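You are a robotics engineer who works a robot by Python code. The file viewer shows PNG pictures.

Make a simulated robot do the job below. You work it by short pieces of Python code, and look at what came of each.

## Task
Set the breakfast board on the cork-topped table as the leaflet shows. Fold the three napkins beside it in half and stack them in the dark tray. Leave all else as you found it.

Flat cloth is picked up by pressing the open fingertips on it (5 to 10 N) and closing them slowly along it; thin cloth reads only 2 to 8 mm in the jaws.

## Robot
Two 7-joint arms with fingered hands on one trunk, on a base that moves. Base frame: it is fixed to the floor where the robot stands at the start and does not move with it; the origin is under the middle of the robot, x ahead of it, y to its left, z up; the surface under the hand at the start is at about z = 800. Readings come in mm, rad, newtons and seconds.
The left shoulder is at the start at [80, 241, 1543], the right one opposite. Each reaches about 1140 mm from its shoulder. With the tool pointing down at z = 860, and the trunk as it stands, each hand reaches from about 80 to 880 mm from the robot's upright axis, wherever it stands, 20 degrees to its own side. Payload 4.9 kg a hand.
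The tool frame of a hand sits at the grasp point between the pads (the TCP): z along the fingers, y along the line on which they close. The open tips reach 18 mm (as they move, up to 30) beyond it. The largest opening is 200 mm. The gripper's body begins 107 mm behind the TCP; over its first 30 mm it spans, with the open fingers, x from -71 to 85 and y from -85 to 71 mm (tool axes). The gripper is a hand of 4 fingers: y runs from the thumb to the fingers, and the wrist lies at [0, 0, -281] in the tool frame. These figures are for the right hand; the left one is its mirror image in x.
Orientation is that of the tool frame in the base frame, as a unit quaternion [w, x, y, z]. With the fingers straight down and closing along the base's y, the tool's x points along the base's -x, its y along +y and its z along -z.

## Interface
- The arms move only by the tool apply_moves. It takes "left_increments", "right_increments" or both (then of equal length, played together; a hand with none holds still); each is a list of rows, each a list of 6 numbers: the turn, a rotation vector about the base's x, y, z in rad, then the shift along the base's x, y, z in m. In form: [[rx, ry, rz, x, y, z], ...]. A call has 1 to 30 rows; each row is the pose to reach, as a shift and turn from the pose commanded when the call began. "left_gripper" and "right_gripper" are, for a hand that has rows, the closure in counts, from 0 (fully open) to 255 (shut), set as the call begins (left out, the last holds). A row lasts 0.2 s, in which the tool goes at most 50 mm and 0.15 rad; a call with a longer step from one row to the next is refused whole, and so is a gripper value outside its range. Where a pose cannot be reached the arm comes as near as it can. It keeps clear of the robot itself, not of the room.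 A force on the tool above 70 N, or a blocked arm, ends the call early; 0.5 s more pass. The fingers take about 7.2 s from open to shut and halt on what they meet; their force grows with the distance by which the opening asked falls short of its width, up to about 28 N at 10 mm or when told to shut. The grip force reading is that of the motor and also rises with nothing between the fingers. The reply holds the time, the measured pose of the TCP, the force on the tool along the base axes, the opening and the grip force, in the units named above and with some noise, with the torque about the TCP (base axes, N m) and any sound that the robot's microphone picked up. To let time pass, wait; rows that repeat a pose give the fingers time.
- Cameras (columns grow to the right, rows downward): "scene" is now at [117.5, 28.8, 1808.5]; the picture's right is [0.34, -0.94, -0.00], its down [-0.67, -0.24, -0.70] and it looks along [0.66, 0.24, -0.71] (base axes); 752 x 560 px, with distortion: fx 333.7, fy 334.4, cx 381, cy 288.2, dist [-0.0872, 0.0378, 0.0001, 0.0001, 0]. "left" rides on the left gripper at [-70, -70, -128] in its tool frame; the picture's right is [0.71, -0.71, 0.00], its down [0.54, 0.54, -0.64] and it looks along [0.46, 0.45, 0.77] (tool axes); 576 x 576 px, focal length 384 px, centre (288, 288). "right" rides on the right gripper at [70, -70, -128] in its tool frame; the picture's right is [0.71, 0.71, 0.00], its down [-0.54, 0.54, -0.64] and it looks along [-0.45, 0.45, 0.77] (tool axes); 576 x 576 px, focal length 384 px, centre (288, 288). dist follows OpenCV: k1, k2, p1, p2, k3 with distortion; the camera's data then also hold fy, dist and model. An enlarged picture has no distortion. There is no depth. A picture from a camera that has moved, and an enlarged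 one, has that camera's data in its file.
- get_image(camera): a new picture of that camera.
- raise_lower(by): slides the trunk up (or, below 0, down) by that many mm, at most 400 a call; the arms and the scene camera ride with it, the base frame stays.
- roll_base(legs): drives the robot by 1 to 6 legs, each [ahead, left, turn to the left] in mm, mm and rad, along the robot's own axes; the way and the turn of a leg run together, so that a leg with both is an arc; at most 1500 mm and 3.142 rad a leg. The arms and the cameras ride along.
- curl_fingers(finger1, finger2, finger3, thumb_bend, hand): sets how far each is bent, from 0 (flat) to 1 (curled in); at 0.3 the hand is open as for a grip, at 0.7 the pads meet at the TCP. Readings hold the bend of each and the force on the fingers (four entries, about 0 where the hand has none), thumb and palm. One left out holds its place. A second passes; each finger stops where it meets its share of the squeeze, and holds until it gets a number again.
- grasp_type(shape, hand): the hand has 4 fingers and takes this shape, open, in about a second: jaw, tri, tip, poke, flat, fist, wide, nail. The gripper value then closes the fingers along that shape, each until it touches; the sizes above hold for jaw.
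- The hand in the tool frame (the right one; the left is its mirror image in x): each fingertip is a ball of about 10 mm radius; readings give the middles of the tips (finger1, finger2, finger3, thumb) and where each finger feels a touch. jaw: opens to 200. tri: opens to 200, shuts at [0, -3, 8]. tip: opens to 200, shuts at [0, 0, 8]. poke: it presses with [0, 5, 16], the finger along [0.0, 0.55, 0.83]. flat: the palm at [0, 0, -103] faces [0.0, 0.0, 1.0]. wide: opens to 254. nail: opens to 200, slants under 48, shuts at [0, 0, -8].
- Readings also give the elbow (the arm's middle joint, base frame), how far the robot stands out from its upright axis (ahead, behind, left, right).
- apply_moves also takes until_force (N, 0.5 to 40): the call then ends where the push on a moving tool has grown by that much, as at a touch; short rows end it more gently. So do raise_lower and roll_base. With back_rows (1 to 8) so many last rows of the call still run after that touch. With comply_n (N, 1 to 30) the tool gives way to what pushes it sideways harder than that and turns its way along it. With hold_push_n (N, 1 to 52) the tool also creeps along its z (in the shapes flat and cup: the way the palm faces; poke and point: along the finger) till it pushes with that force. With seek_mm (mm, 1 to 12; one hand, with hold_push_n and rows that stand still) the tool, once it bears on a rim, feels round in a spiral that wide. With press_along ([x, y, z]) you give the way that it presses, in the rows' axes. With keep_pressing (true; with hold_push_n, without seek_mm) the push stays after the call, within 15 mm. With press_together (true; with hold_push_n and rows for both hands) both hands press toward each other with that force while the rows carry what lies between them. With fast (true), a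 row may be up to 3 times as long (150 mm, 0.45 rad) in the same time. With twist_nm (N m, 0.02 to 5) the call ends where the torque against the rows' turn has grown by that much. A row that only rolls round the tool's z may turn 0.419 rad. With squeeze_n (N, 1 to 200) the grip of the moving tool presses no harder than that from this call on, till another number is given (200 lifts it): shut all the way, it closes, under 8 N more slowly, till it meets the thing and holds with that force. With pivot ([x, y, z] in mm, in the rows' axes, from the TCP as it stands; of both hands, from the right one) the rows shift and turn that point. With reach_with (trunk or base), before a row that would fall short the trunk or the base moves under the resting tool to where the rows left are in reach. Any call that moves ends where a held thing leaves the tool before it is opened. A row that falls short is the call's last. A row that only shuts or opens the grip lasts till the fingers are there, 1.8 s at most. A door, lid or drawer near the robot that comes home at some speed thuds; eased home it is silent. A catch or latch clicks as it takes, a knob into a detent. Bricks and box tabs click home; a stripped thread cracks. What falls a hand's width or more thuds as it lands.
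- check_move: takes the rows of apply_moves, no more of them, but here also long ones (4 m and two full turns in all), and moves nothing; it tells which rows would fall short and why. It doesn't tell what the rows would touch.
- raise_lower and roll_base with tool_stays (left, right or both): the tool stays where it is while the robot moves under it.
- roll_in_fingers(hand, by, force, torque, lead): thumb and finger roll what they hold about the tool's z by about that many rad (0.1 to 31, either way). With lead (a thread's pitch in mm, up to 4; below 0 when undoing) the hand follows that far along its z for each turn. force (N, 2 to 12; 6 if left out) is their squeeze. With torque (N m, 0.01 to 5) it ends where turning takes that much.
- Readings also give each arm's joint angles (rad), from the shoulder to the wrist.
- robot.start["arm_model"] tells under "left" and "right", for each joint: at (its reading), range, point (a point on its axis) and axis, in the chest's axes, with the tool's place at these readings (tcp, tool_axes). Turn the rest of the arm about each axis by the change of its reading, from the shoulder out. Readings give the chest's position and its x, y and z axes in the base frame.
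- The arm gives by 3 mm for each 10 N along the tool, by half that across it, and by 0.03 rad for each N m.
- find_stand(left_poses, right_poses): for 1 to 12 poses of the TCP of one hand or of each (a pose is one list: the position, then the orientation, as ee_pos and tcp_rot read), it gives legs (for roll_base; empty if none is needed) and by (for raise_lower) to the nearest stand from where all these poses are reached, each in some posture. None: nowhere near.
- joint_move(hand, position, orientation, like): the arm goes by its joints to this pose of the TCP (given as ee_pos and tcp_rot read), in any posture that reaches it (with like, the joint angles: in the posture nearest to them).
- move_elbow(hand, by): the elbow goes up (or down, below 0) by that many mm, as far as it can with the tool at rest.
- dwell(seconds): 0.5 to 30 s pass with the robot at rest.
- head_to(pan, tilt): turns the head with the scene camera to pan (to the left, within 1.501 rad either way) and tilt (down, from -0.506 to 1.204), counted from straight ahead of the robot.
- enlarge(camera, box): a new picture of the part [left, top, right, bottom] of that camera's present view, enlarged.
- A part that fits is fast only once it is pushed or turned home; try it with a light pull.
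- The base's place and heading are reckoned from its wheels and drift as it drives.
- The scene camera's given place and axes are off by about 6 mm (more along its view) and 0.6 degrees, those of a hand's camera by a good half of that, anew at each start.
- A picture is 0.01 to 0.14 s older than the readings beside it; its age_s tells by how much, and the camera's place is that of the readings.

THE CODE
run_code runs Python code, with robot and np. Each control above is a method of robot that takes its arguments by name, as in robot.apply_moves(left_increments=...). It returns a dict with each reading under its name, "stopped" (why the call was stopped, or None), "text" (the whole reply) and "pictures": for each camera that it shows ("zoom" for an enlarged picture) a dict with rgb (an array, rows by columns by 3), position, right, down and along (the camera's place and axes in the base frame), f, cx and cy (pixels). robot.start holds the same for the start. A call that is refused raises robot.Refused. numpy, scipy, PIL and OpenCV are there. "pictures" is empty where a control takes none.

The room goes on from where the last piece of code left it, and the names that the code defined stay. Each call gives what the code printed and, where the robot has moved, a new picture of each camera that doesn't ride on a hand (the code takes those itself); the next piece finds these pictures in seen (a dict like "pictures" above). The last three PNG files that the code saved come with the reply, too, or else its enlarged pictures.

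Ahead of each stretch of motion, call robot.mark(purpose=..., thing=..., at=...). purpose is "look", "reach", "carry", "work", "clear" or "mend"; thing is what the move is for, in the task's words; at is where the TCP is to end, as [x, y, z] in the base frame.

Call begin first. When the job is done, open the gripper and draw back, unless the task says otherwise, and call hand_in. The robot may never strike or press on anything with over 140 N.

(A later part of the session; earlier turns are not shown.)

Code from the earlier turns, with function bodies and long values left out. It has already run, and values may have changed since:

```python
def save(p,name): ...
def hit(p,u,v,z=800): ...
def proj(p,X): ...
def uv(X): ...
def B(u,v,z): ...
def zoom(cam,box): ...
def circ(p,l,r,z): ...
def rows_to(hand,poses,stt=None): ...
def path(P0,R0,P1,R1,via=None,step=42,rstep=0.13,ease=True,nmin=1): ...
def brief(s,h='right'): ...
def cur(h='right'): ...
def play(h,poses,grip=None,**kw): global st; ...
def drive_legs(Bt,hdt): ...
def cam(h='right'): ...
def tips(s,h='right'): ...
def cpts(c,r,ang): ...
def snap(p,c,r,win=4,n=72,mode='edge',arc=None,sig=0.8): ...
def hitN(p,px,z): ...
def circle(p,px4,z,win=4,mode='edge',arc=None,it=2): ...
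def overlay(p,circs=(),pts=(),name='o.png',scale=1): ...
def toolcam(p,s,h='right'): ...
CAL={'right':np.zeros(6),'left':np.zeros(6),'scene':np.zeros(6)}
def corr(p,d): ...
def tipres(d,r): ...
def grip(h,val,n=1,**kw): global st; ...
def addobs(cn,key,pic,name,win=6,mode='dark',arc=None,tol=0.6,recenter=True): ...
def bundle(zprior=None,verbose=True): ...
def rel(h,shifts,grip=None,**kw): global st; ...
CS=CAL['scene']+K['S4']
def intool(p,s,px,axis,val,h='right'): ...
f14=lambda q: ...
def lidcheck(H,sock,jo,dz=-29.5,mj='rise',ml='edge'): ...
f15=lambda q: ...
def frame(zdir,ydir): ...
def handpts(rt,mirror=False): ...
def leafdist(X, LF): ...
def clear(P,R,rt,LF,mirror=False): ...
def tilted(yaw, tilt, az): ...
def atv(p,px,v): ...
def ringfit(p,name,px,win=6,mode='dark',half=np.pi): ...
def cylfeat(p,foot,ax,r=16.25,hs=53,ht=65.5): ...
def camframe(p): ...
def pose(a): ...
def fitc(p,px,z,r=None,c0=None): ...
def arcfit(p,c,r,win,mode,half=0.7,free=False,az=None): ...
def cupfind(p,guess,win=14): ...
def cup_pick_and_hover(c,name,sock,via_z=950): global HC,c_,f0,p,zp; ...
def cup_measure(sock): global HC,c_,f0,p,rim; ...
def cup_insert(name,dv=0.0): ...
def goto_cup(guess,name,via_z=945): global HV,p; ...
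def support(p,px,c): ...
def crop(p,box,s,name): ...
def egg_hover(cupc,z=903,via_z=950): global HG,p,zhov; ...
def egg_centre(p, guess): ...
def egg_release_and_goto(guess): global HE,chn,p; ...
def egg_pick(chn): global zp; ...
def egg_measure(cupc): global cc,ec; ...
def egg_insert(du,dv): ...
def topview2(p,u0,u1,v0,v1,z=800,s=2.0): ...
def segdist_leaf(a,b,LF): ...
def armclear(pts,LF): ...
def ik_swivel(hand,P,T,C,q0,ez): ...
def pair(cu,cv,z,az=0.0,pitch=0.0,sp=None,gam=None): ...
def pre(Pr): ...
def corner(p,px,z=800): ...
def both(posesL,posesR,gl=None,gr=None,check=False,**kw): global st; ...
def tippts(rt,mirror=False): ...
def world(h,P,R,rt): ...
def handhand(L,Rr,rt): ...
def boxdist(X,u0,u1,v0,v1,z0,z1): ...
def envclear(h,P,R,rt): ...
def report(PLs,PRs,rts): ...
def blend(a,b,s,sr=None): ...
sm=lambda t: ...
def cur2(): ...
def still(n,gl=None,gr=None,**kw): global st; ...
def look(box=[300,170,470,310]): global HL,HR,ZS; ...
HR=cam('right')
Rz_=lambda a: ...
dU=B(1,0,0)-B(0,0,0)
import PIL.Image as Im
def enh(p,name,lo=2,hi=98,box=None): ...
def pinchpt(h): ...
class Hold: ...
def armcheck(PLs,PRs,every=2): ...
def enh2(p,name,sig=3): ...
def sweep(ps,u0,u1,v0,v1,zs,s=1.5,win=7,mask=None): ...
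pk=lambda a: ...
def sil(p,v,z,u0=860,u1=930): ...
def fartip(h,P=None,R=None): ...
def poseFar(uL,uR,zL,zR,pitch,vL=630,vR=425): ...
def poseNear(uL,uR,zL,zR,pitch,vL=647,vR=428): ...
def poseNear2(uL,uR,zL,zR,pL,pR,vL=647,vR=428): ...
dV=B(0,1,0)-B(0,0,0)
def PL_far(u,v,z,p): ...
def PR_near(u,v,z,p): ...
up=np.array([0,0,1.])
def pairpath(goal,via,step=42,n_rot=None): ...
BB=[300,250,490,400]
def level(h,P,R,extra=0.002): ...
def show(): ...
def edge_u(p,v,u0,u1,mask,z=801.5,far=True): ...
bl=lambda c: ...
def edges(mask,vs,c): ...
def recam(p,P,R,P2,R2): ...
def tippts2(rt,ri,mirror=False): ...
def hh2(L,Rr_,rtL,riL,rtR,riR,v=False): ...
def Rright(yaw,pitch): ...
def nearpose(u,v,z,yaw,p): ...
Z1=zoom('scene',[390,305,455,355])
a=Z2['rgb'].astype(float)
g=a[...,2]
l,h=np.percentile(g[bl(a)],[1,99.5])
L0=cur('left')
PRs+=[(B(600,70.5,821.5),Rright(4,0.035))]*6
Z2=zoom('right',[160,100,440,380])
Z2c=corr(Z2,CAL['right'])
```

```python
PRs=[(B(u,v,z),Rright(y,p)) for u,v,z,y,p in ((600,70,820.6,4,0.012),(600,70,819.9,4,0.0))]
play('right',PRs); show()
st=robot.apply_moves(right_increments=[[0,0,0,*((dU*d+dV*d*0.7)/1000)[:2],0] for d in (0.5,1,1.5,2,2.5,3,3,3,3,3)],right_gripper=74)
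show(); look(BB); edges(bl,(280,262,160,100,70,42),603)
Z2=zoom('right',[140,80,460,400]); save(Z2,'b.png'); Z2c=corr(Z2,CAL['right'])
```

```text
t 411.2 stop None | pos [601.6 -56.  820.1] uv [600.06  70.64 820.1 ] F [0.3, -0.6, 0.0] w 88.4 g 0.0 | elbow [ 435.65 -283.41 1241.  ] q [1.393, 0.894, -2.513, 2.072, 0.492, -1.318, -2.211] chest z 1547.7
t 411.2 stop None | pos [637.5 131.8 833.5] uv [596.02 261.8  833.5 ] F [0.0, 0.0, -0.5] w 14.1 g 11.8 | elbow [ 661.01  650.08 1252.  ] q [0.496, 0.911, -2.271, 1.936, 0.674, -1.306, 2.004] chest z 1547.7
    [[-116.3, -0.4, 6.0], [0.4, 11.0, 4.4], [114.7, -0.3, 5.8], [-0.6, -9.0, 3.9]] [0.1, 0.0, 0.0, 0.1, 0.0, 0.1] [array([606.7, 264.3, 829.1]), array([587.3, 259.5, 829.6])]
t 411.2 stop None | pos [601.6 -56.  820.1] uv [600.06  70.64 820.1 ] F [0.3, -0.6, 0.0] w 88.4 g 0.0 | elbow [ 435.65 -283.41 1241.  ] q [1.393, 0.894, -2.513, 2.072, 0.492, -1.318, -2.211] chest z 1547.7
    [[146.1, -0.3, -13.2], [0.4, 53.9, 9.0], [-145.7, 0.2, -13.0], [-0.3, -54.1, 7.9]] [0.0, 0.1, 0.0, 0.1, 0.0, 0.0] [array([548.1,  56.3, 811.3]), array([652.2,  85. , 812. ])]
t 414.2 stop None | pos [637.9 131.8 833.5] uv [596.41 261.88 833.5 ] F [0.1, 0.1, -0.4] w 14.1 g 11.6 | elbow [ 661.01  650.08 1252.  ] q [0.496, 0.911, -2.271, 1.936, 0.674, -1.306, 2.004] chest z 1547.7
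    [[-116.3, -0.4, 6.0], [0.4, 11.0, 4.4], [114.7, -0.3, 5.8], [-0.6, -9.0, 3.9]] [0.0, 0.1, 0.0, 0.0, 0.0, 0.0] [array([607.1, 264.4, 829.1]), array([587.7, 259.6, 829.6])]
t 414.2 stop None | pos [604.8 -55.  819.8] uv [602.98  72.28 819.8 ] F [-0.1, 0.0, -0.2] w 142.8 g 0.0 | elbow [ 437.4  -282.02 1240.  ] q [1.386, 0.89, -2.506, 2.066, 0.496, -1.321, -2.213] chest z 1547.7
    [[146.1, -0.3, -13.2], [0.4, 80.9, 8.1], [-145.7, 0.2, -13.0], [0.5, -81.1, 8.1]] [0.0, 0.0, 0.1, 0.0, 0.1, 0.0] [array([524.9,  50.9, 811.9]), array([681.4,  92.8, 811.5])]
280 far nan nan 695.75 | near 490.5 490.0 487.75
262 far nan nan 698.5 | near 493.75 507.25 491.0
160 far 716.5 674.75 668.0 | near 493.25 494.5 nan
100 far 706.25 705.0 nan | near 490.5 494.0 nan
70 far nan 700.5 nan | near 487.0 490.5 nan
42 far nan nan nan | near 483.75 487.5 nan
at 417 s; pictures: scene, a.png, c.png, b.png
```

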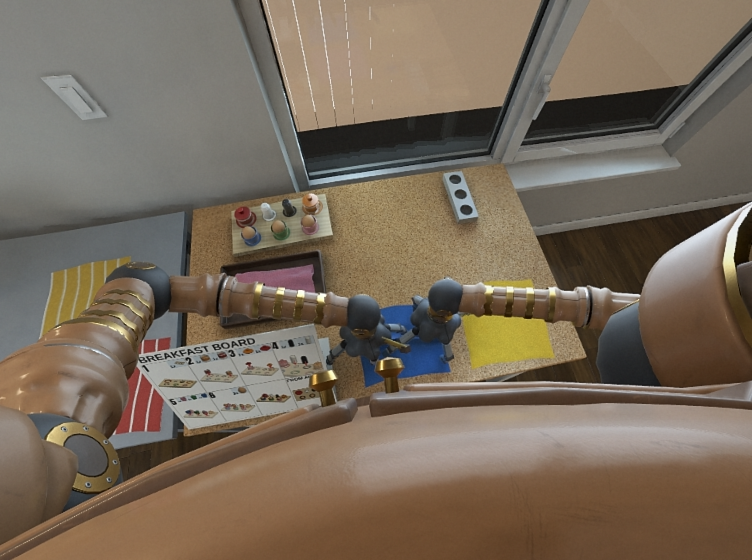

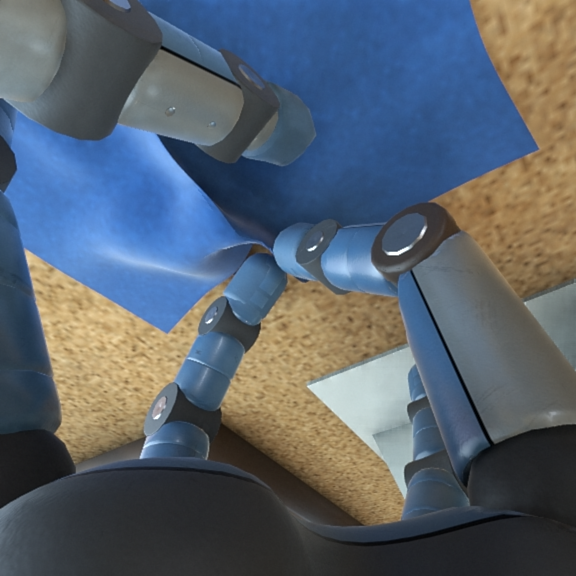

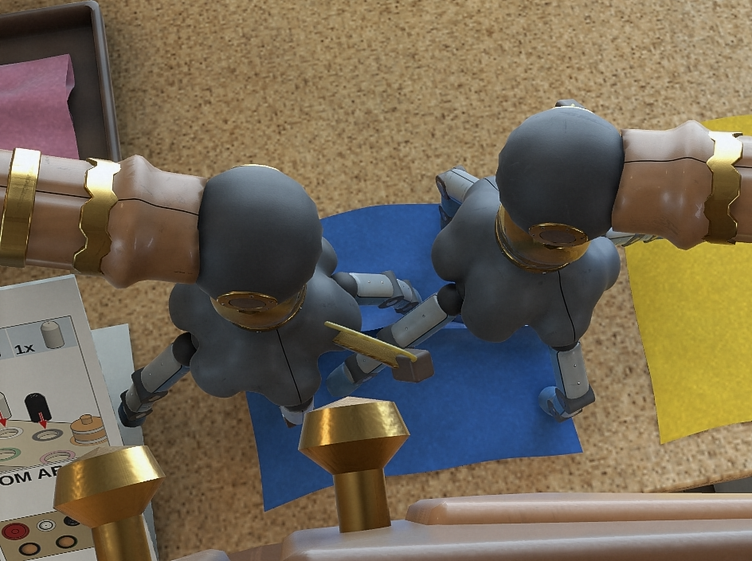

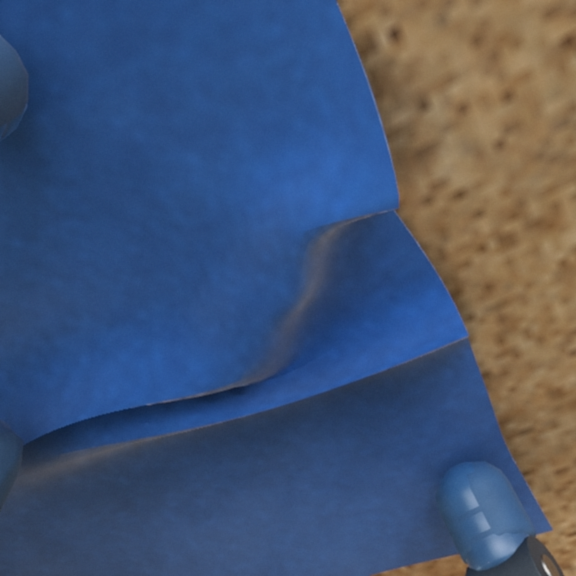

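```python
PRs=[(B(603,72.3,818.6),Rright(4,-0.002))]*2
play('right',PRs); show()
st=robot.apply_moves(right_increments=[[0,0,0,*((dV*d*0.7)/1000)[:2],0] for d in (0.5,1,1.5,2,2.5,3,3,3,3)],right_gripper=18)
show(); look(BB); edges(bl,(280,262,160,100,70,42),603)
Z2=zoom('right',[140,80,460,400]); save(Z2,'b.png'); Z2c=corr(Z2,CAL['right'])
```

```text
t 420.3 stop None | pos [604.8 -54.4 819.9] uv [602.85  72.87 819.9 ] F [-0.8, 0.3, 1.5] w 142.4 g 0.1 | elbow [ 439.35 -281.6  1241.  ] q [1.382, 0.89, -2.51, 2.068, 0.49, -1.319, -2.215] chest z 1547.8
t 420.3 stop None | pos [637.9 131.8 833.5] uv [596.41 261.88 833.5 ] F [-0.1, 0.0, -0.4] w 14.1 g 11.7 | elbow [ 661.01  650.08 1252.  ] q [0.496, 0.911, -2.271, 1.936, 0.674, -1.306, 2.004] chest z 1547.8
    [[-116.3, -0.4, 6.0], [-1.4, 11.6, 5.0], [114.7, -0.3, 5.8], [-0.6, -9.0, 3.9]] [0.0, 0.0, 0.0, 0.1, 0.1, 0.0] [array([608.1, 262.7, 828.5]), array([587.7, 259.6, 829.6])]
t 420.3 stop None | pos [604.8 -54.4 819.9] uv [602.85  72.87 819.9 ] F [-0.8, 0.3, 1.5] w 142.4 g 0.1 | elbow [ 439.35 -281.6  1241.  ] q [1.382, 0.89, -2.51, 2.068, 0.49, -1.319, -2.215] chest z 1547.8
    [[146.1, -0.3, -13.2], [0.4, 80.9, 8.1], [-145.7, 0.2, -13.0], [0.5, -81.1, 8.1]] [0.1, 0.0, 0.0, 0.1, 0.0, 0.0] [array([525. ,  50.9, 811.9]), array([681.2,  94. , 811.7])]
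t 423.4 stop None | pos [637.9 131.8 833.5] uv [596.41 261.88 833.5 ] F [-0.1, -0.1, -0.4] w 14.4 g 12.2 | elbow [ 661.01  650.08 1252.  ] q [0.496, 0.911, -2.271, 1.936, 0.674, -1.306, 2.004] chest z 1547.7
    [[-116.3, -0.4, 6.0], [-1.4, 11.6, 5.0], [114.7, -0.3, 5.8], [-0.6, -9.0, 3.9]] [0.1, 0.0, 0.1, 0.0, 0.0, 0.0] [array([608.1, 262.7, 828.5]), array([587.7, 259.6, 829.6])]
t 423.4 stop None | pos [605.8 -53.2 819. ] uv [603.58  74.25 819.  ] F [-0.6, 1.1, 0.0] w 185.7 g 0.0 | elbow [ 439.15 -280.62 1240.  ] q [1.381, 0.888, -2.51, 2.066, 0.485, -1.318, -2.211] chest z 1547.7
    [[146.1, -0.3, -13.2], [0.3, 103.4, 7.4], [-145.7, 0.2, -13.0], [-0.6, -102.6, 8.3]] [0.1, 0.0, 0.0, 0.1, 0.0, 0.0] [array([504.1,  46.3, 811.3]), array([702.3, 102.3, 811. ])]
280 far nan nan 694.25 | near 491.25 489.0 488.5
262 far nan nan 697.5 | near 493.0 496.25 490.5
160 far 716.5 680.75 668.0 | near 486.25 487.25 nan
100 far 719.25 712.25 nan | near 481.25 484.75 nan
70 far nan 702.75 nan | near 475.25 479.25 nan
42 far nan nan nan | near 470.5 469.25 nan
at 423 s; pictures: scene, a.png, c.png, b.png
```

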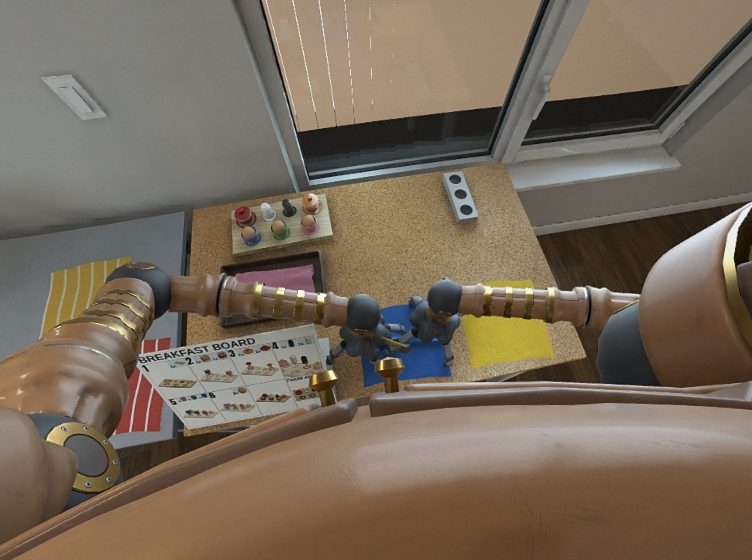

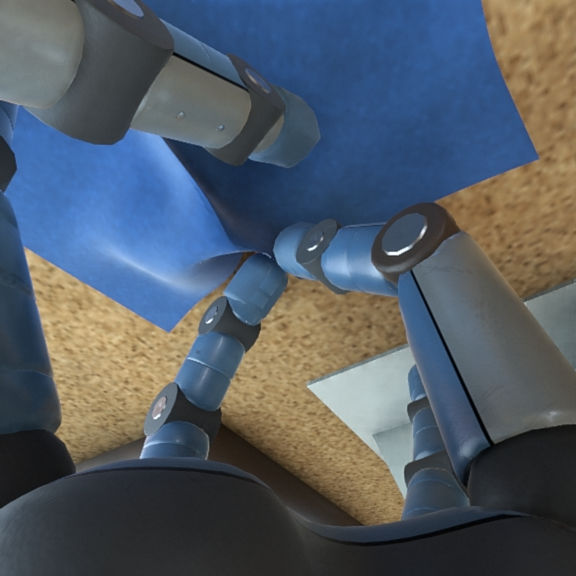

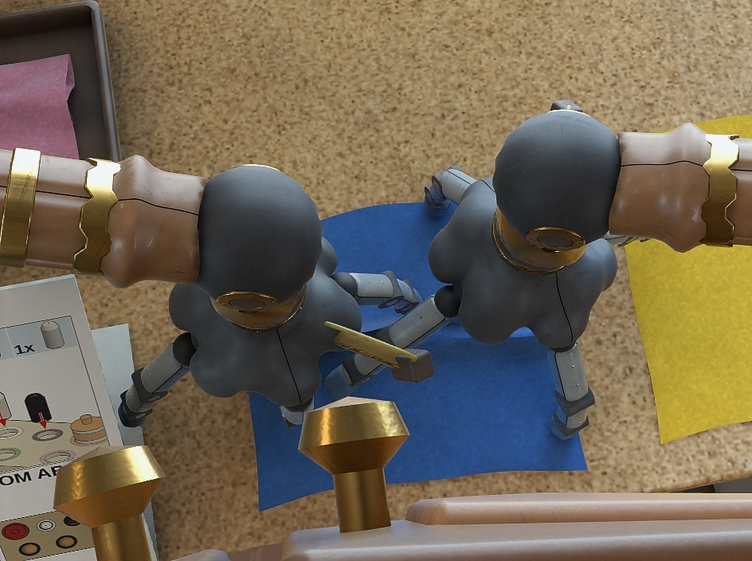

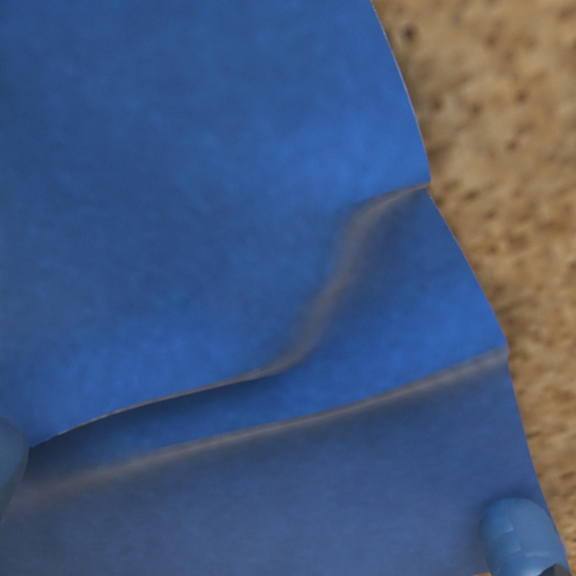

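```python
for z in (808,814,820): print(z,[uv(hit(Z2c,*px,z)).round()[:2].tolist() for px in ((428,186),(350,225),(280,368),(150,402),(40,442),(505,352),(300,422),(100,472))])
L0=cur('left')
way=[(603.5,74,824,4),(603,75,831,4),(601,77,835,4),(598,79,836,4),(595,81,836,4),(593,82,836,4)]
PRs=[(B(u,v,z),Rright(y,0)) for u,v,z,y in way]
fin=(B(593,82,819),Rright(4,0))
print([hh2(L0,b,10,116,100,145,True)[0] for b in PRs],hh2(L0,fin,10,116,22,145,True),hh2(L0,fin,10,116,10,116,True))
print(robot.check_move(right_increments=[[float(x) for x in r] for r in rows_to('right',PRs+[fin])])['text'][:300])
```

```text
808 [[620.0, 30.0], [620.0, 48.0], [593.0, 79.0], [600.0, 114.0], [603.0, 148.0], [571.0, 30.0], [575.0, 83.0], [586.0, 141.0]]
814 [[623.0, 30.0], [623.0, 47.0], [598.0, 77.0], [604.0, 110.0], [607.0, 143.0], [576.0, 29.0], [580.0, 81.0], [590.0, 136.0]]
820 [[626.0, 30.0], [626.0, 46.0], [602.0, 75.0], [608.0, 106.0], [611.0, 137.0], [581.0, 29.0], [585.0, 79.0], [595.0, 131.0]]
[np.float64(7.7), np.float64(7.9), np.float64(9.5), np.float64(11.9), np.float64(11.4), np.float64(10.7)] (np.float64(15.6), array([-90.,   0., -60.]), array([-89.,   0., -74.])) (np.float64(15.3), array([-93.,   0., -54.]), array([-83.,   0., -70.]))
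every row is in reach
right fingertips at the last pose, as now bent (base frame): [[605.0, -189.0, 832.0], [494.0, -49.0, 811.0], [588.0, 103.0, 832.0], [699.0, -37.0, 811.0]]
at 423 s; pictures: scene
```

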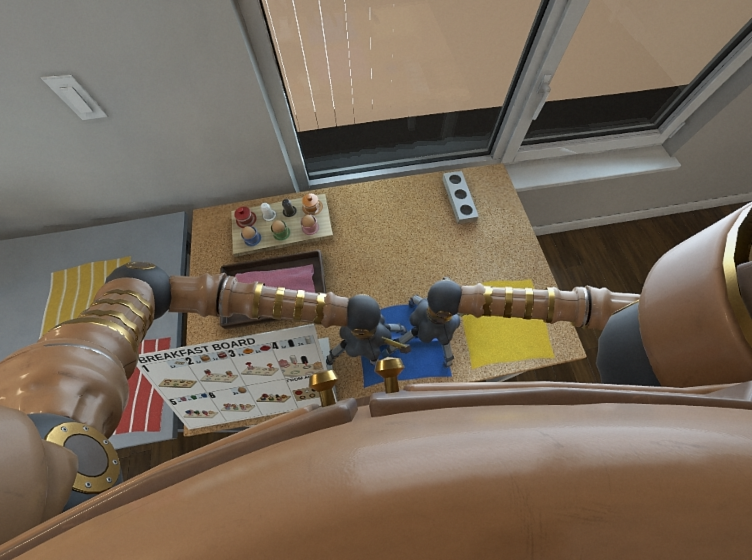

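```python
way=[(603.5,74,824,4),(603,75,831,4),(601,77,836,4),(599,79,838,4),(597,81,839,4),(595.5,82,839,4)]
PRs=[(B(u,v,z),Rright(y,0)) for u,v,z,y in way]
robot.mark(purpose='reach',thing='blue napkin',at=[float(x) for x in B(595.5,82,819)])
play('right',PRs,grip=231)
for i in range(4):
    if st['right_gripper_width']<23: break
    st=robot.apply_moves(right_increments=[[0]*6],right_gripper=231); print(st['t'],st['right_gripper_width'])
show(); look(BB); edges(bl,(262,160,100,82,42),603)
Z2=zoom('right',[200,140,420,360]); save(Z2,'b.png'); Z2c=corr(Z2,CAL['right'])
```

```text
t 425.0 stop None | pos [599.1 -43.9 838.7] uv [595.09  81.95 838.7 ] F [1.3, 0.8, -0.6] w 101.4 g 0.1 | elbow [ 437.61 -282.99 1242.  ] q [1.386, 0.892, -2.513, 2.124, 0.478, -1.363, -2.187] chest z 1548.0
425.9 29.2
426.9 20.7
t 426.9 stop None | pos [637.9 131.8 833.5] uv [596.41 261.88 833.5 ] F [-0.1, -0.1, -0.4] w 14.4 g 11.8 | elbow [ 661.01  650.08 1253.  ] q [0.496, 0.909, -2.271, 1.934, 0.674, -1.306, 2.004] chest z 1548.0
    [[-116.3, -0.4, 6.0], [-1.4, 11.6, 5.0], [114.7, -0.3, 5.8], [-0.6, -9.0, 3.9]] [0.0, 0.0, 0.0, 0.0, 0.0, 0.1] [array([608.1, 262.7, 828.5]), array([587.7, 259.6, 829.6])]
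t 426.9 stop None | pos [599.1 -43.9 838.6] uv [595.09  81.95 838.6 ] F [1.3, 0.8, -0.5] w 20.7 g 8.2 | elbow [ 437.61 -282.99 1242.  ] q [1.386, 0.892, -2.513, 2.124, 0.48, -1.363, -2.187] chest z 1548.0
    [[144.9, -0.5, -11.4], [-0.2, 16.1, 6.0], [-140.9, -0.1, -8.1], [0.6, -18.1, 7.4]] [0.0, 0.1, 0.0, 0.0, 0.0, 0.0] [array([579.5,  77.8, 832.6]), array([612.7,  86.2, 831.3])]
262 far nan nan 697.5 | near 493.0 495.5 490.5
160 far 716.75 nan 668.0 | near 486.5 487.25 nan
100 far 709.25 706.5 nan | near 481.25 nan nan
82 far nan nan nan | near 477.75 nan nan
42 far nan nan nan | near 470.5 473.5 nan
at 427 s; pictures: scene, a.png, c.png, b.png
```

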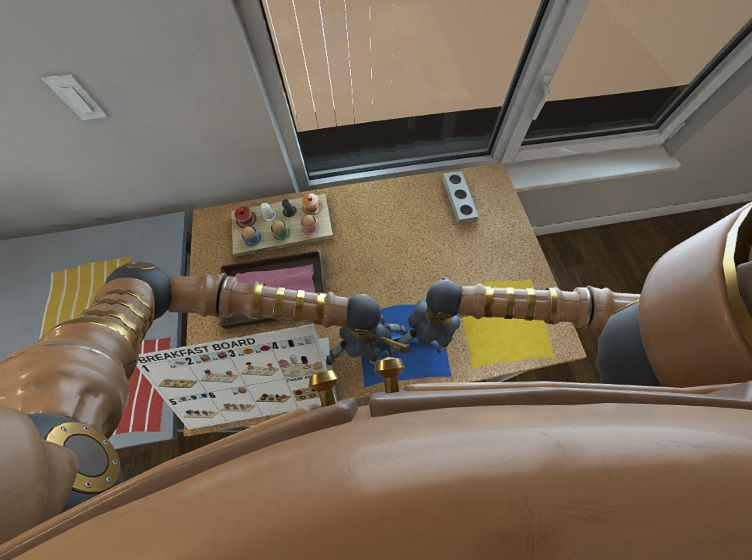

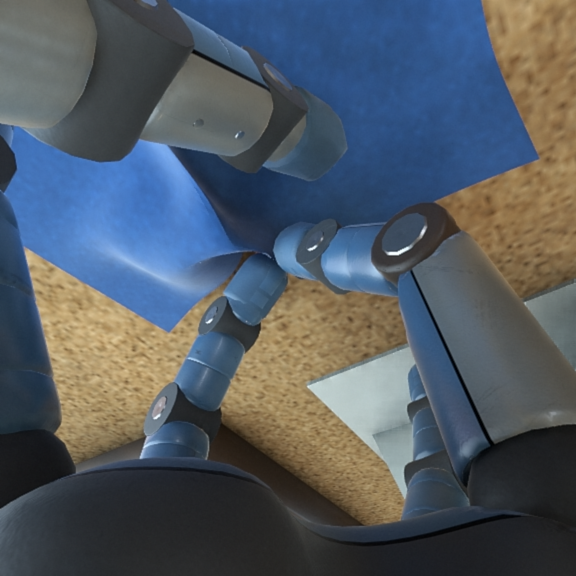

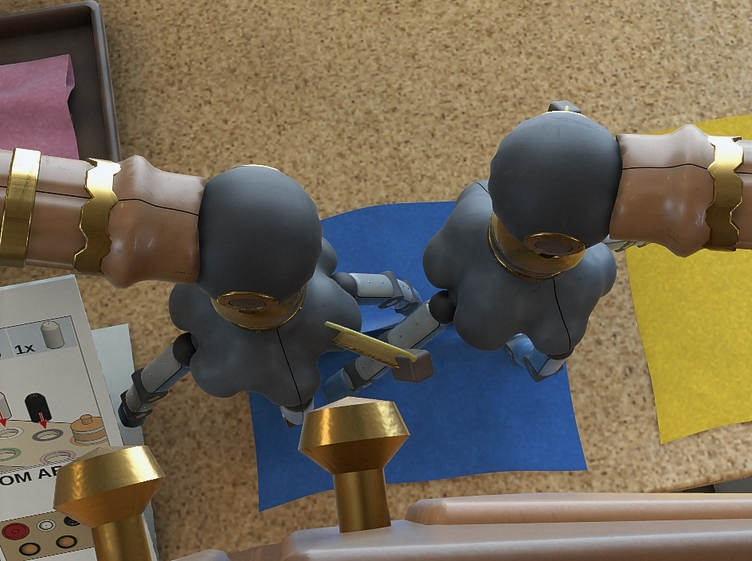

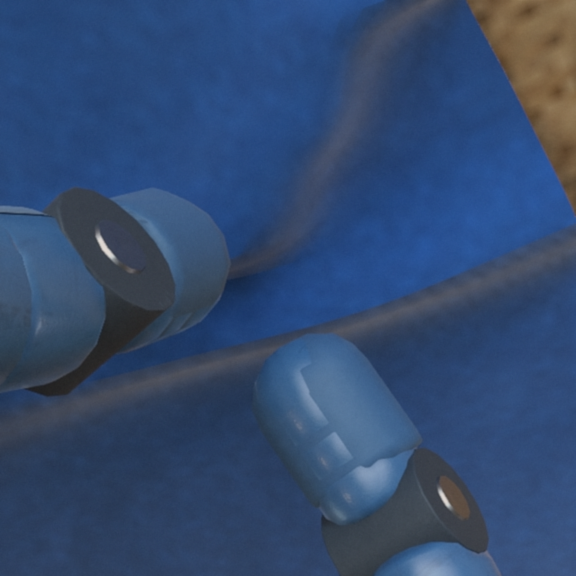

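```python
for z in (804,808,814,820): print(z,[uv(hit(Z2c,*px,z)).round(1)[:2].tolist() for px in ((390,25),(300,232),(232,270),(575,235),(330,328),(150,378),(0,425))])
P,R=cur('right')
for u,z in ((578,811),(613,811),(596,811)):
    print(u,proj(Z2c,B(u,82,z-9)).round())
```

```text
804 [[619.1, 42.6], [593.2, 71.7], [592.3, 86.2], [568.3, 29.3], [571.6, 76.4], [578.4, 113.0], [583.3, 146.8]]
808 [[620.6, 42.5], [595.4, 70.8], [594.5, 84.9], [571.1, 29.4], [574.4, 75.4], [580.9, 111.1], [585.7, 144.0]]
814 [[622.9, 42.2], [598.7, 69.4], [597.9, 83.0], [575.4, 29.7], [578.5, 73.8], [584.8, 108.1], [589.4, 139.8]]
820 [[625.2, 42.0], [602.0, 68.1], [601.2, 81.1], [579.6, 30.0], [582.6, 72.3], [588.7, 105.2], [593.1, 135.5]]
578 [[288. 310.]]
613 [[194. 165.]]
596 [[242. 239.]]
at 427 s; pictures: none, as the robot has not moved
```

```python
PRs=[(B(595.5,82,z),Rright(4,0)) for z in (831,824,820.5,818.8,818.2,818.2)]
play('right',PRs)
show(); look(BB); edges(bl,(262,160,100,82,42),603)
Z2=zoom('right',[200,140,420,360]); save(Z2,'b.png'); Z2c=corr(Z2,CAL['right'])
```

```text
t 428.6 stop None | pos [600.1 -43.4 819.6] uv [595.96  82.65 819.6 ] F [1.3, 2.8, 3.7] w 20.0 g 0.1 | elbow [ 434.61 -278.52 1236.  ] q [1.391, 0.876, -2.522, 2.073, 0.48, -1.318, -2.203] chest z 1548.3
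t 428.6 stop None | pos [637.9 131.9 833.4] uv [596.39 261.98 833.4 ] F [-0.5, -0.3, -0.7] w 14.4 g 12.6 | elbow [ 661.01  650.08 1253.  ] q [0.496, 0.909, -2.271, 1.934, 0.674, -1.306, 2.002] chest z 1548.3
    [[-116.3, -0.4, 6.0], [-1.4, 11.6, 5.0], [114.7, -0.3, 5.8], [-0.6, -9.0, 3.9]] [0.0, 0.0, 0.0, 0.0, 0.1, 0.1] [array([608. , 262.8, 828.4]), array([587.7, 259.7, 829.5])]
t 428.6 stop None | pos [600.1 -43.4 819.6] uv [595.96  82.65 819.6 ] F [1.3, 2.8, 3.7] w 20.0 g 0.1 | elbow [ 434.61 -278.52 1236.  ] q [1.391, 0.876, -2.522, 2.073, 0.48, -1.318, -2.203] chest z 1548.3
    [[145.9, 0.1, -13.0], [-0.1, 19.2, 8.3], [-137.9, 0.3, -6.4], [0.3, -18.6, 7.6]] [0.0, 0.1, 0.0, 0.0, 0.0, 0.1] [array([577.4,  77.8, 811.3]), array([614. ,  87.3, 812. ])]
262 far nan nan 697.25 | near 493.0 495.25 490.5
160 far 716.75 nan 667.75 | near 485.5 487.0 nan
100 far 709.25 706.25 nan | near 481.25 nan nan
82 far nan nan nan | near 477.75 nan nan
42 far nan nan nan | near 470.5 473.0 nan
at 429 s; pictures: scene, a.png, c.png, b.png
```

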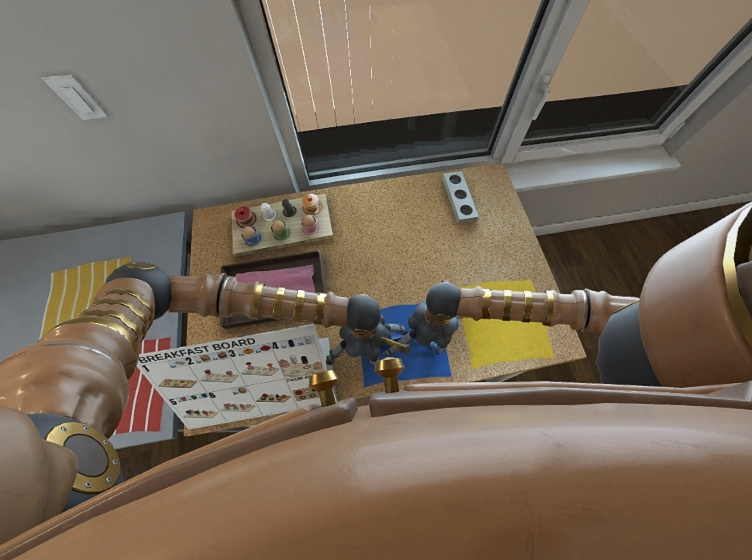

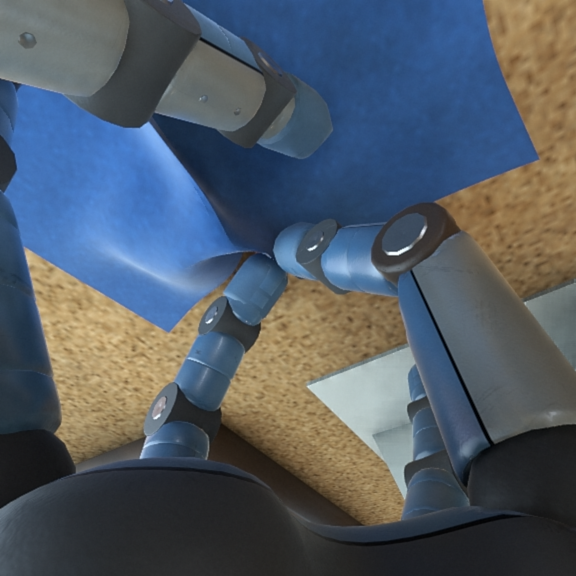

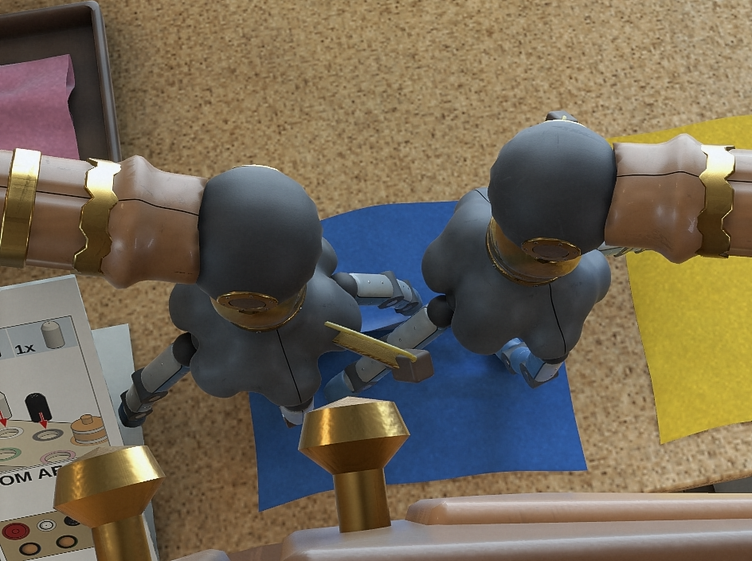

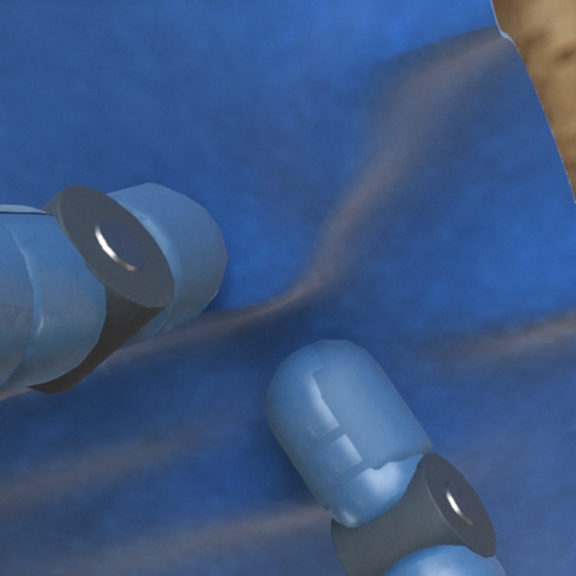

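```python
robot.mark(purpose='work',thing='blue napkin',at=[float(x) for x in B(595.5,82,817)])
rr=[[0,0,0,0,0,-z/1000] for z in (0.5,1.0,1.5,1.8,2,2,2,2,2,2)]
st=robot.apply_moves(right_increments=rr,right_gripper=255,squeeze_n=7)
show(); look(BB); edges(bl,(262,160,100,82,42),603)
Z2=zoom('right',[200,140,420,360]); save(Z2,'b.png'); Z2c=corr(Z2,CAL['right'])
```

```text
t 432.0 stop None | pos [637.7 131.9 833.5] uv [596.19 261.94 833.5 ] F [-0.6, -0.2, -0.9] w 14.4 g 11.7 | elbow [ 661.01  650.08 1253.  ] q [0.496, 0.909, -2.271, 1.934, 0.674, -1.304, 2.002] chest z 1548.3
    [[-116.3, -0.4, 6.0], [-1.4, 11.6, 5.0], [114.7, -0.3, 5.8], [-0.6, -9.0, 3.9]] [0.0, 0.0, 0.1, 0.0, 0.1, 0.1] [array([607.8, 262.8, 828.5]), array([587.5, 259.6, 829.6])]
t 432.0 stop None | pos [598.6 -43.1 820.7] uv [594.43  82.63 820.7 ] F [-3.4, 1.0, 10.7] w 0.0 g 6.5 | elbow [ 435.59 -278.31 1236.  ] q [1.388, 0.876, -2.519, 2.073, 0.489, -1.326, -2.203] chest z 1548.3
    [[115.4, 0.2, 5.4], [-0.1, 11.0, 8.8], [-116.0, 0.3, 6.4], [-0.4, -5.0, 8.4]] [0.1, 0.0, 0.0, 0.0, 0.1, 0.0] [array([583.7,  79.9, 812. ]), array([599.1,  84.4, 812.3])]
262 far nan nan 697.0 | near 493.25 487.75 490.25
160 far 709.0 nan 667.75 | near 484.25 486.25 nan
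100 far 700.5 697.75 nan | near 480.0 nan nan
82 far nan 694.25 nan | near 478.0 469.25 nan
42 far nan nan nan | near 471.5 475.25 nan
at 432 s; pictures: scene, a.png, c.png, b.png
```

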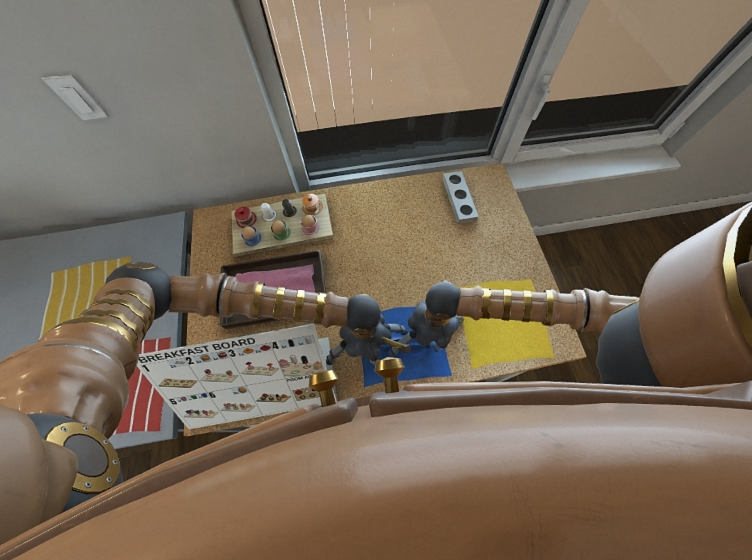

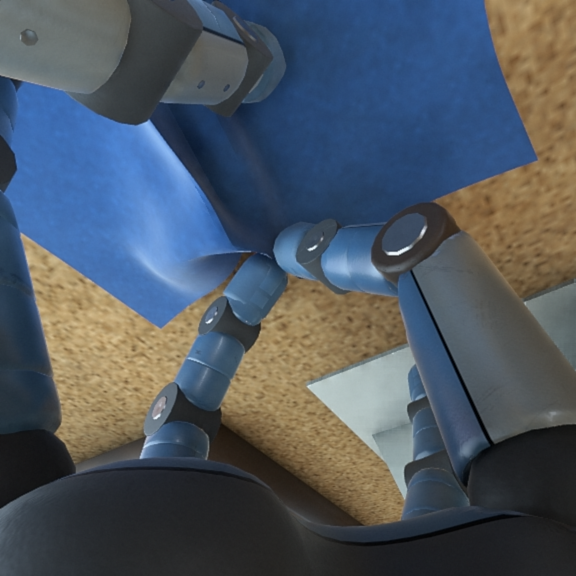

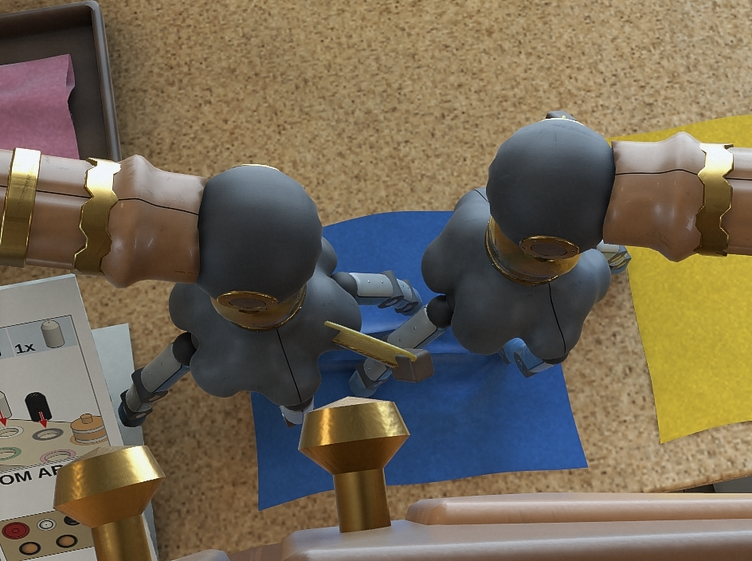

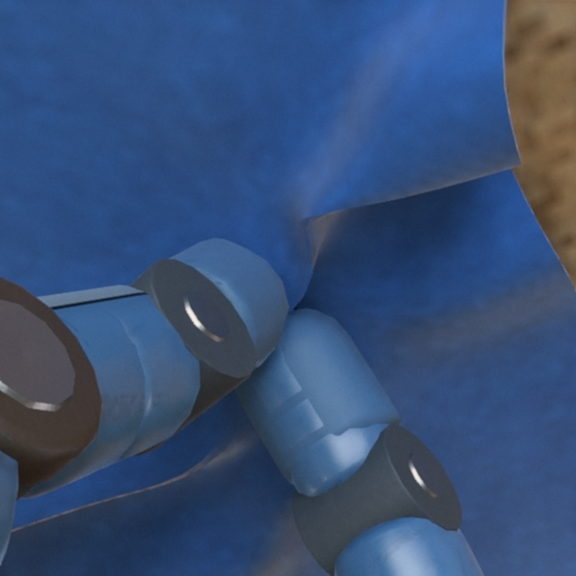

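```python
R0=cur('right')
play('right',[(R0[0]+up*d+dU*e_,R0[1]) for d,e_ in ((1,0.5),(4,1),(9,1),(14,1),(17,1))])
show(); look(BB); edges(bl,(262,160,100,82,42),603)
Z2=zoom('right',[200,140,420,360]); save(Z2,'b.png'); Z2c=corr(Z2,CAL['right'])
```

```text
t 433.5 stop None | pos [600.5 -43.7 833.4] uv [596.42  82.44 833.4 ] F [0.8, 0.5, -0.4] w 0.0 g 2.7 | elbow [ 438.38 -281.81 1242.  ] q [1.384, 0.892, -2.51, 2.107, 0.494, -1.342, -2.19] chest z 1548.2
t 433.5 stop None | pos [638.  131.8 833.6] uv [596.51 261.9  833.6 ] F [-0.6, -0.1, -0.9] w 14.4 g 11.5 | elbow [ 661.01  650.08 1253.  ] q [0.496, 0.909, -2.271, 1.934, 0.674, -1.306, 2.004] chest z 1548.2
    [[-116.3, -0.4, 6.0], [-1.4, 11.6, 5.0], [114.7, -0.3, 5.8], [-0.6, -9.0, 3.9]] [0.0, 0.0, 0.0, 0.0, 0.0, 0.0] [array([608.2, 262.7, 828.6]), array([587.8, 259.6, 829.7])]
t 433.5 stop None | pos [600.5 -43.7 833.4] uv [596.42  82.44 833.4 ] F [0.8, 0.5, -0.4] w 0.0 g 2.7 | elbow [ 438.38 -281.81 1242.  ] q [1.384, 0.892, -2.51, 2.107, 0.494, -1.342, -2.19] chest z 1548.2
    [[115.4, 0.2, 5.4], [0.8, 10.1, 9.0], [-114.6, 0.3, 6.9], [-0.4, -5.0, 8.4]] [0.0, 0.0, 0.0, 0.0, 0.1, 0.1] [array([586.8,  79.1, 824.4]), array([601.1,  84.2, 825. ])]
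262 far nan nan 696.75 | near 493.25 493.5 490.25
160 far 709.5 nan 668.0 | near 484.25 486.25 nan
100 far 701.0 698.25 nan | near 480.75 471.5 nan
82 far nan 694.5 nan | near 478.5 465.75 nan
42 far nan nan nan | near 474.5 477.0 nan
at 433 s; pictures: scene, a.png, c.png, b.png
```

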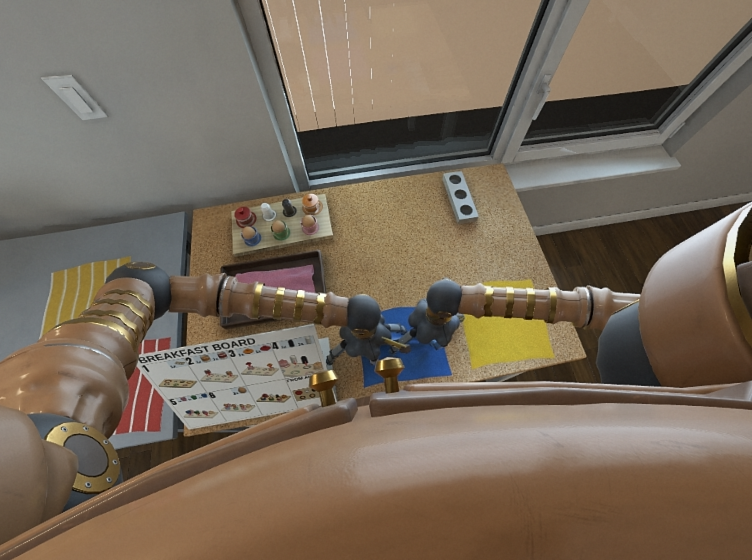

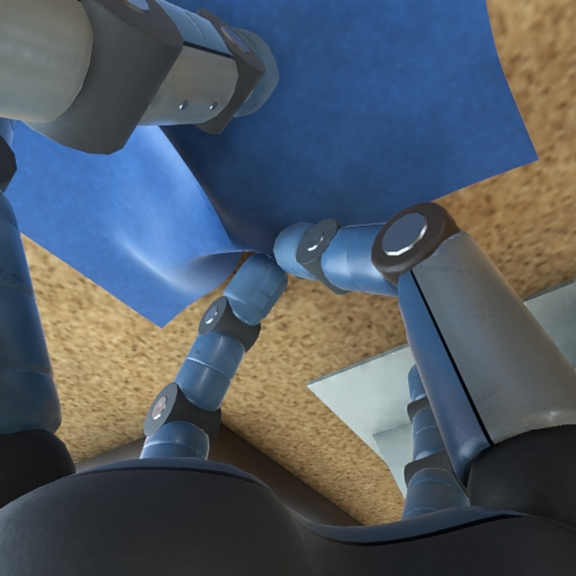

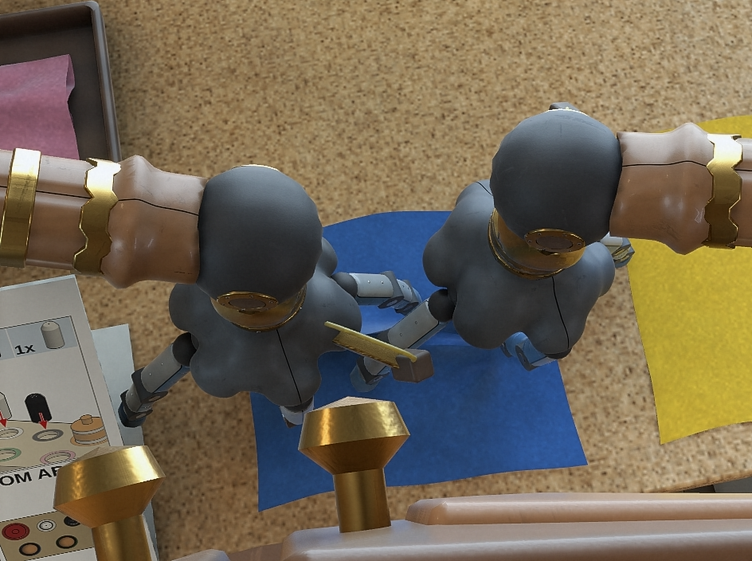

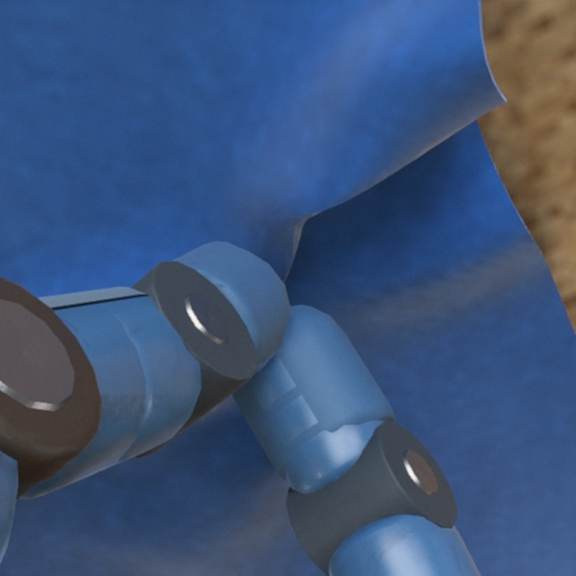

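```python
L0=cur('left'); R0=cur('right')
dz=(3,9,18,28,37,42)
robot.mark(purpose='work',thing='blue napkin',at=[float(x) for x in L0[0]+up*42])
both([(L0[0]+up*d,L0[1]) for d in dz],[(R0[0]+up*d*1.08,R0[1]) for d in dz])
show(); look(BB)
Z2=zoom('right',[200,140,420,360]); save(Z2,'b.png'); Z2c=corr(Z2,CAL['right'])
```

```text
t 435.5 stop None | pos [638.5 132.3 875.3] uv [596.89 262.5  875.3 ] F [-0.5, -1.3, -0.1] w 14.4 g 12.0 | elbow [ 671.7   657.47 1267.  ] q [0.503, 0.953, -2.236, 2.032, 0.71, -1.372, 2.028] chest z 1546.9
t 435.5 stop None | pos [600.8 -43.5 878.6] uv [596.67  82.7  878.6 ] F [-0.6, 1.2, -1.8] w 0.0 g 3.0 | elbow [ 437.53 -292.21 1251.  ] q [1.395, 0.922, -2.47, 2.218, 0.529, -1.429, -2.178] chest z 1546.9
t 435.5 stop None | pos [638.5 132.3 875.3] uv [596.89 262.5  875.3 ] F [-0.5, -1.3, -0.1] w 14.4 g 12.0 | elbow [ 671.7   657.47 1267.  ] q [0.503, 0.953, -2.236, 2.032, 0.71, -1.372, 2.028] chest z 1546.9
    [[-116.3, -0.4, 6.0], [-1.4, 11.6, 5.0], [114.7, -0.3, 5.8], [-0.6, -9.0, 3.9]] [0.0, 0.0, 0.1, 0.0, 0.0, 0.0] [array([608.5, 263.3, 870.3]), array([588.2, 260.2, 871.4])]
t 435.5 stop None | pos [600.8 -43.5 878.6] uv [596.67  82.7  878.6 ] F [-0.6, 1.2, -1.8] w 0.0 g 3.0 | elbow [ 437.53 -292.21 1251.  ] q [1.395, 0.922, -2.47, 2.218, 0.529, -1.429, -2.178] chest z 1546.9
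    [[131.0, -0.2, -2.2], [0.3, 10.2, 7.7], [-132.0, -0.1, -1.9], [0.0, -6.3, 8.5]] [0.1, 0.1, 0.0, 0.1, 0.0, 0.0] [array([586.9,  79.8, 870.9]), array([602.7,  84.4, 870.1])]
at 436 s; pictures: scene, a.png, c.png, b.png
```

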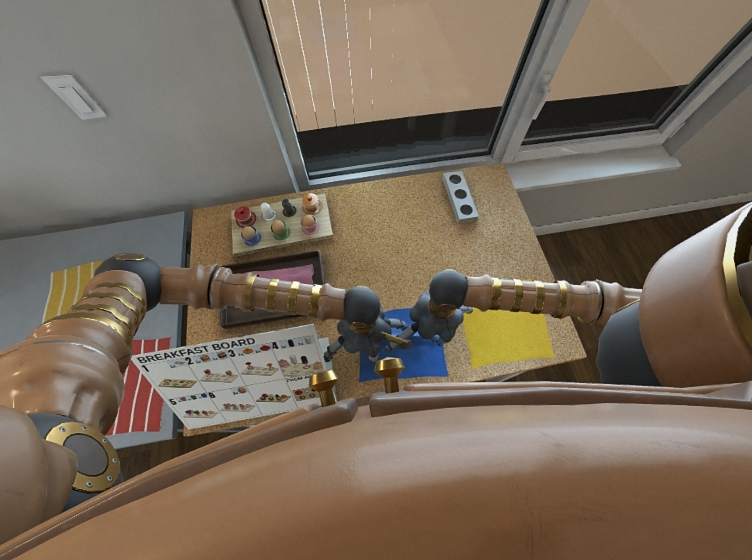

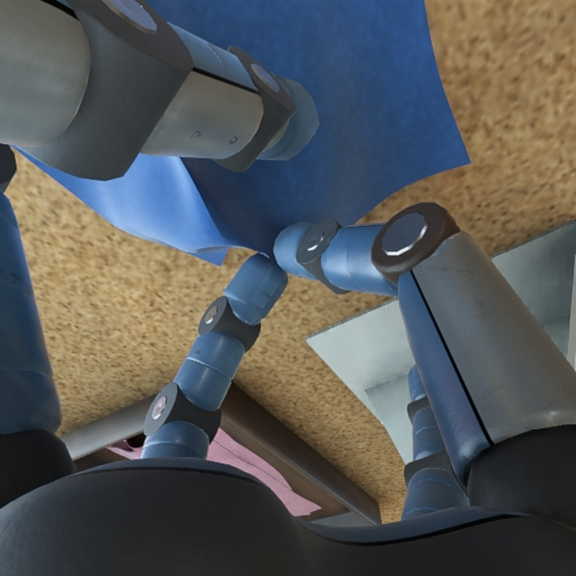

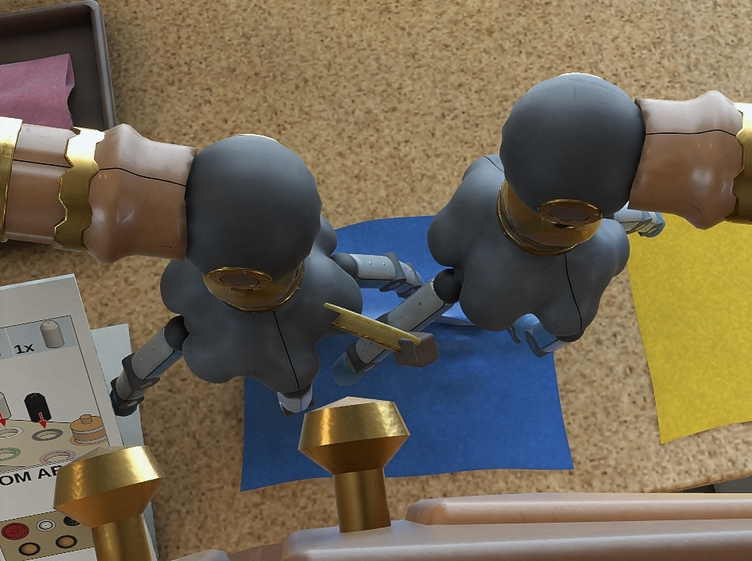

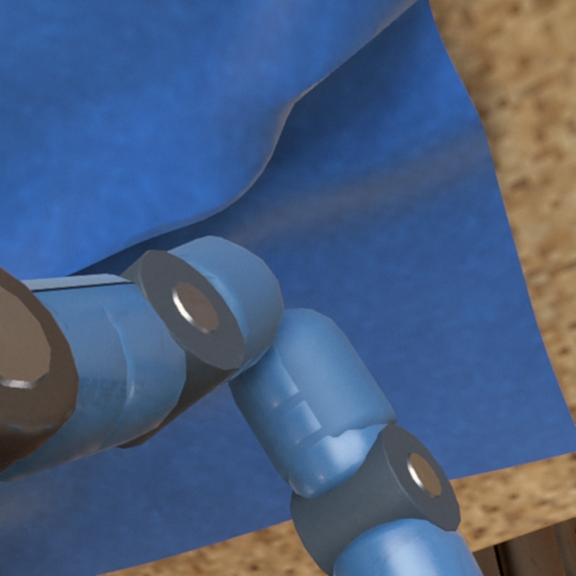

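```python
edges(bl,(160,130,100,82,60,42),603)
Z2=zoom('right',[120,60,420,360]); save(Z2,'b.png'); Z2c=corr(Z2,CAL['right'])
Z1=zoom('scene',[390,305,455,355]); save(Z1,'a.png'); Z1c=corr(Z1,CS)
```

```text
160 far 703.75 701.0 nan | near 490.25 491.25 nan
130 far 701.25 698.25 nan | near 488.0 nan nan
100 far nan 694.25 nan | near 482.75 nan nan
82 far nan 692.75 nan | near 479.25 480.5 nan
60 far nan nan nan | near 474.75 476.0 nan
42 far nan nan nan | near nan nan nan
at 436 s; pictures: b.png, a.png
```

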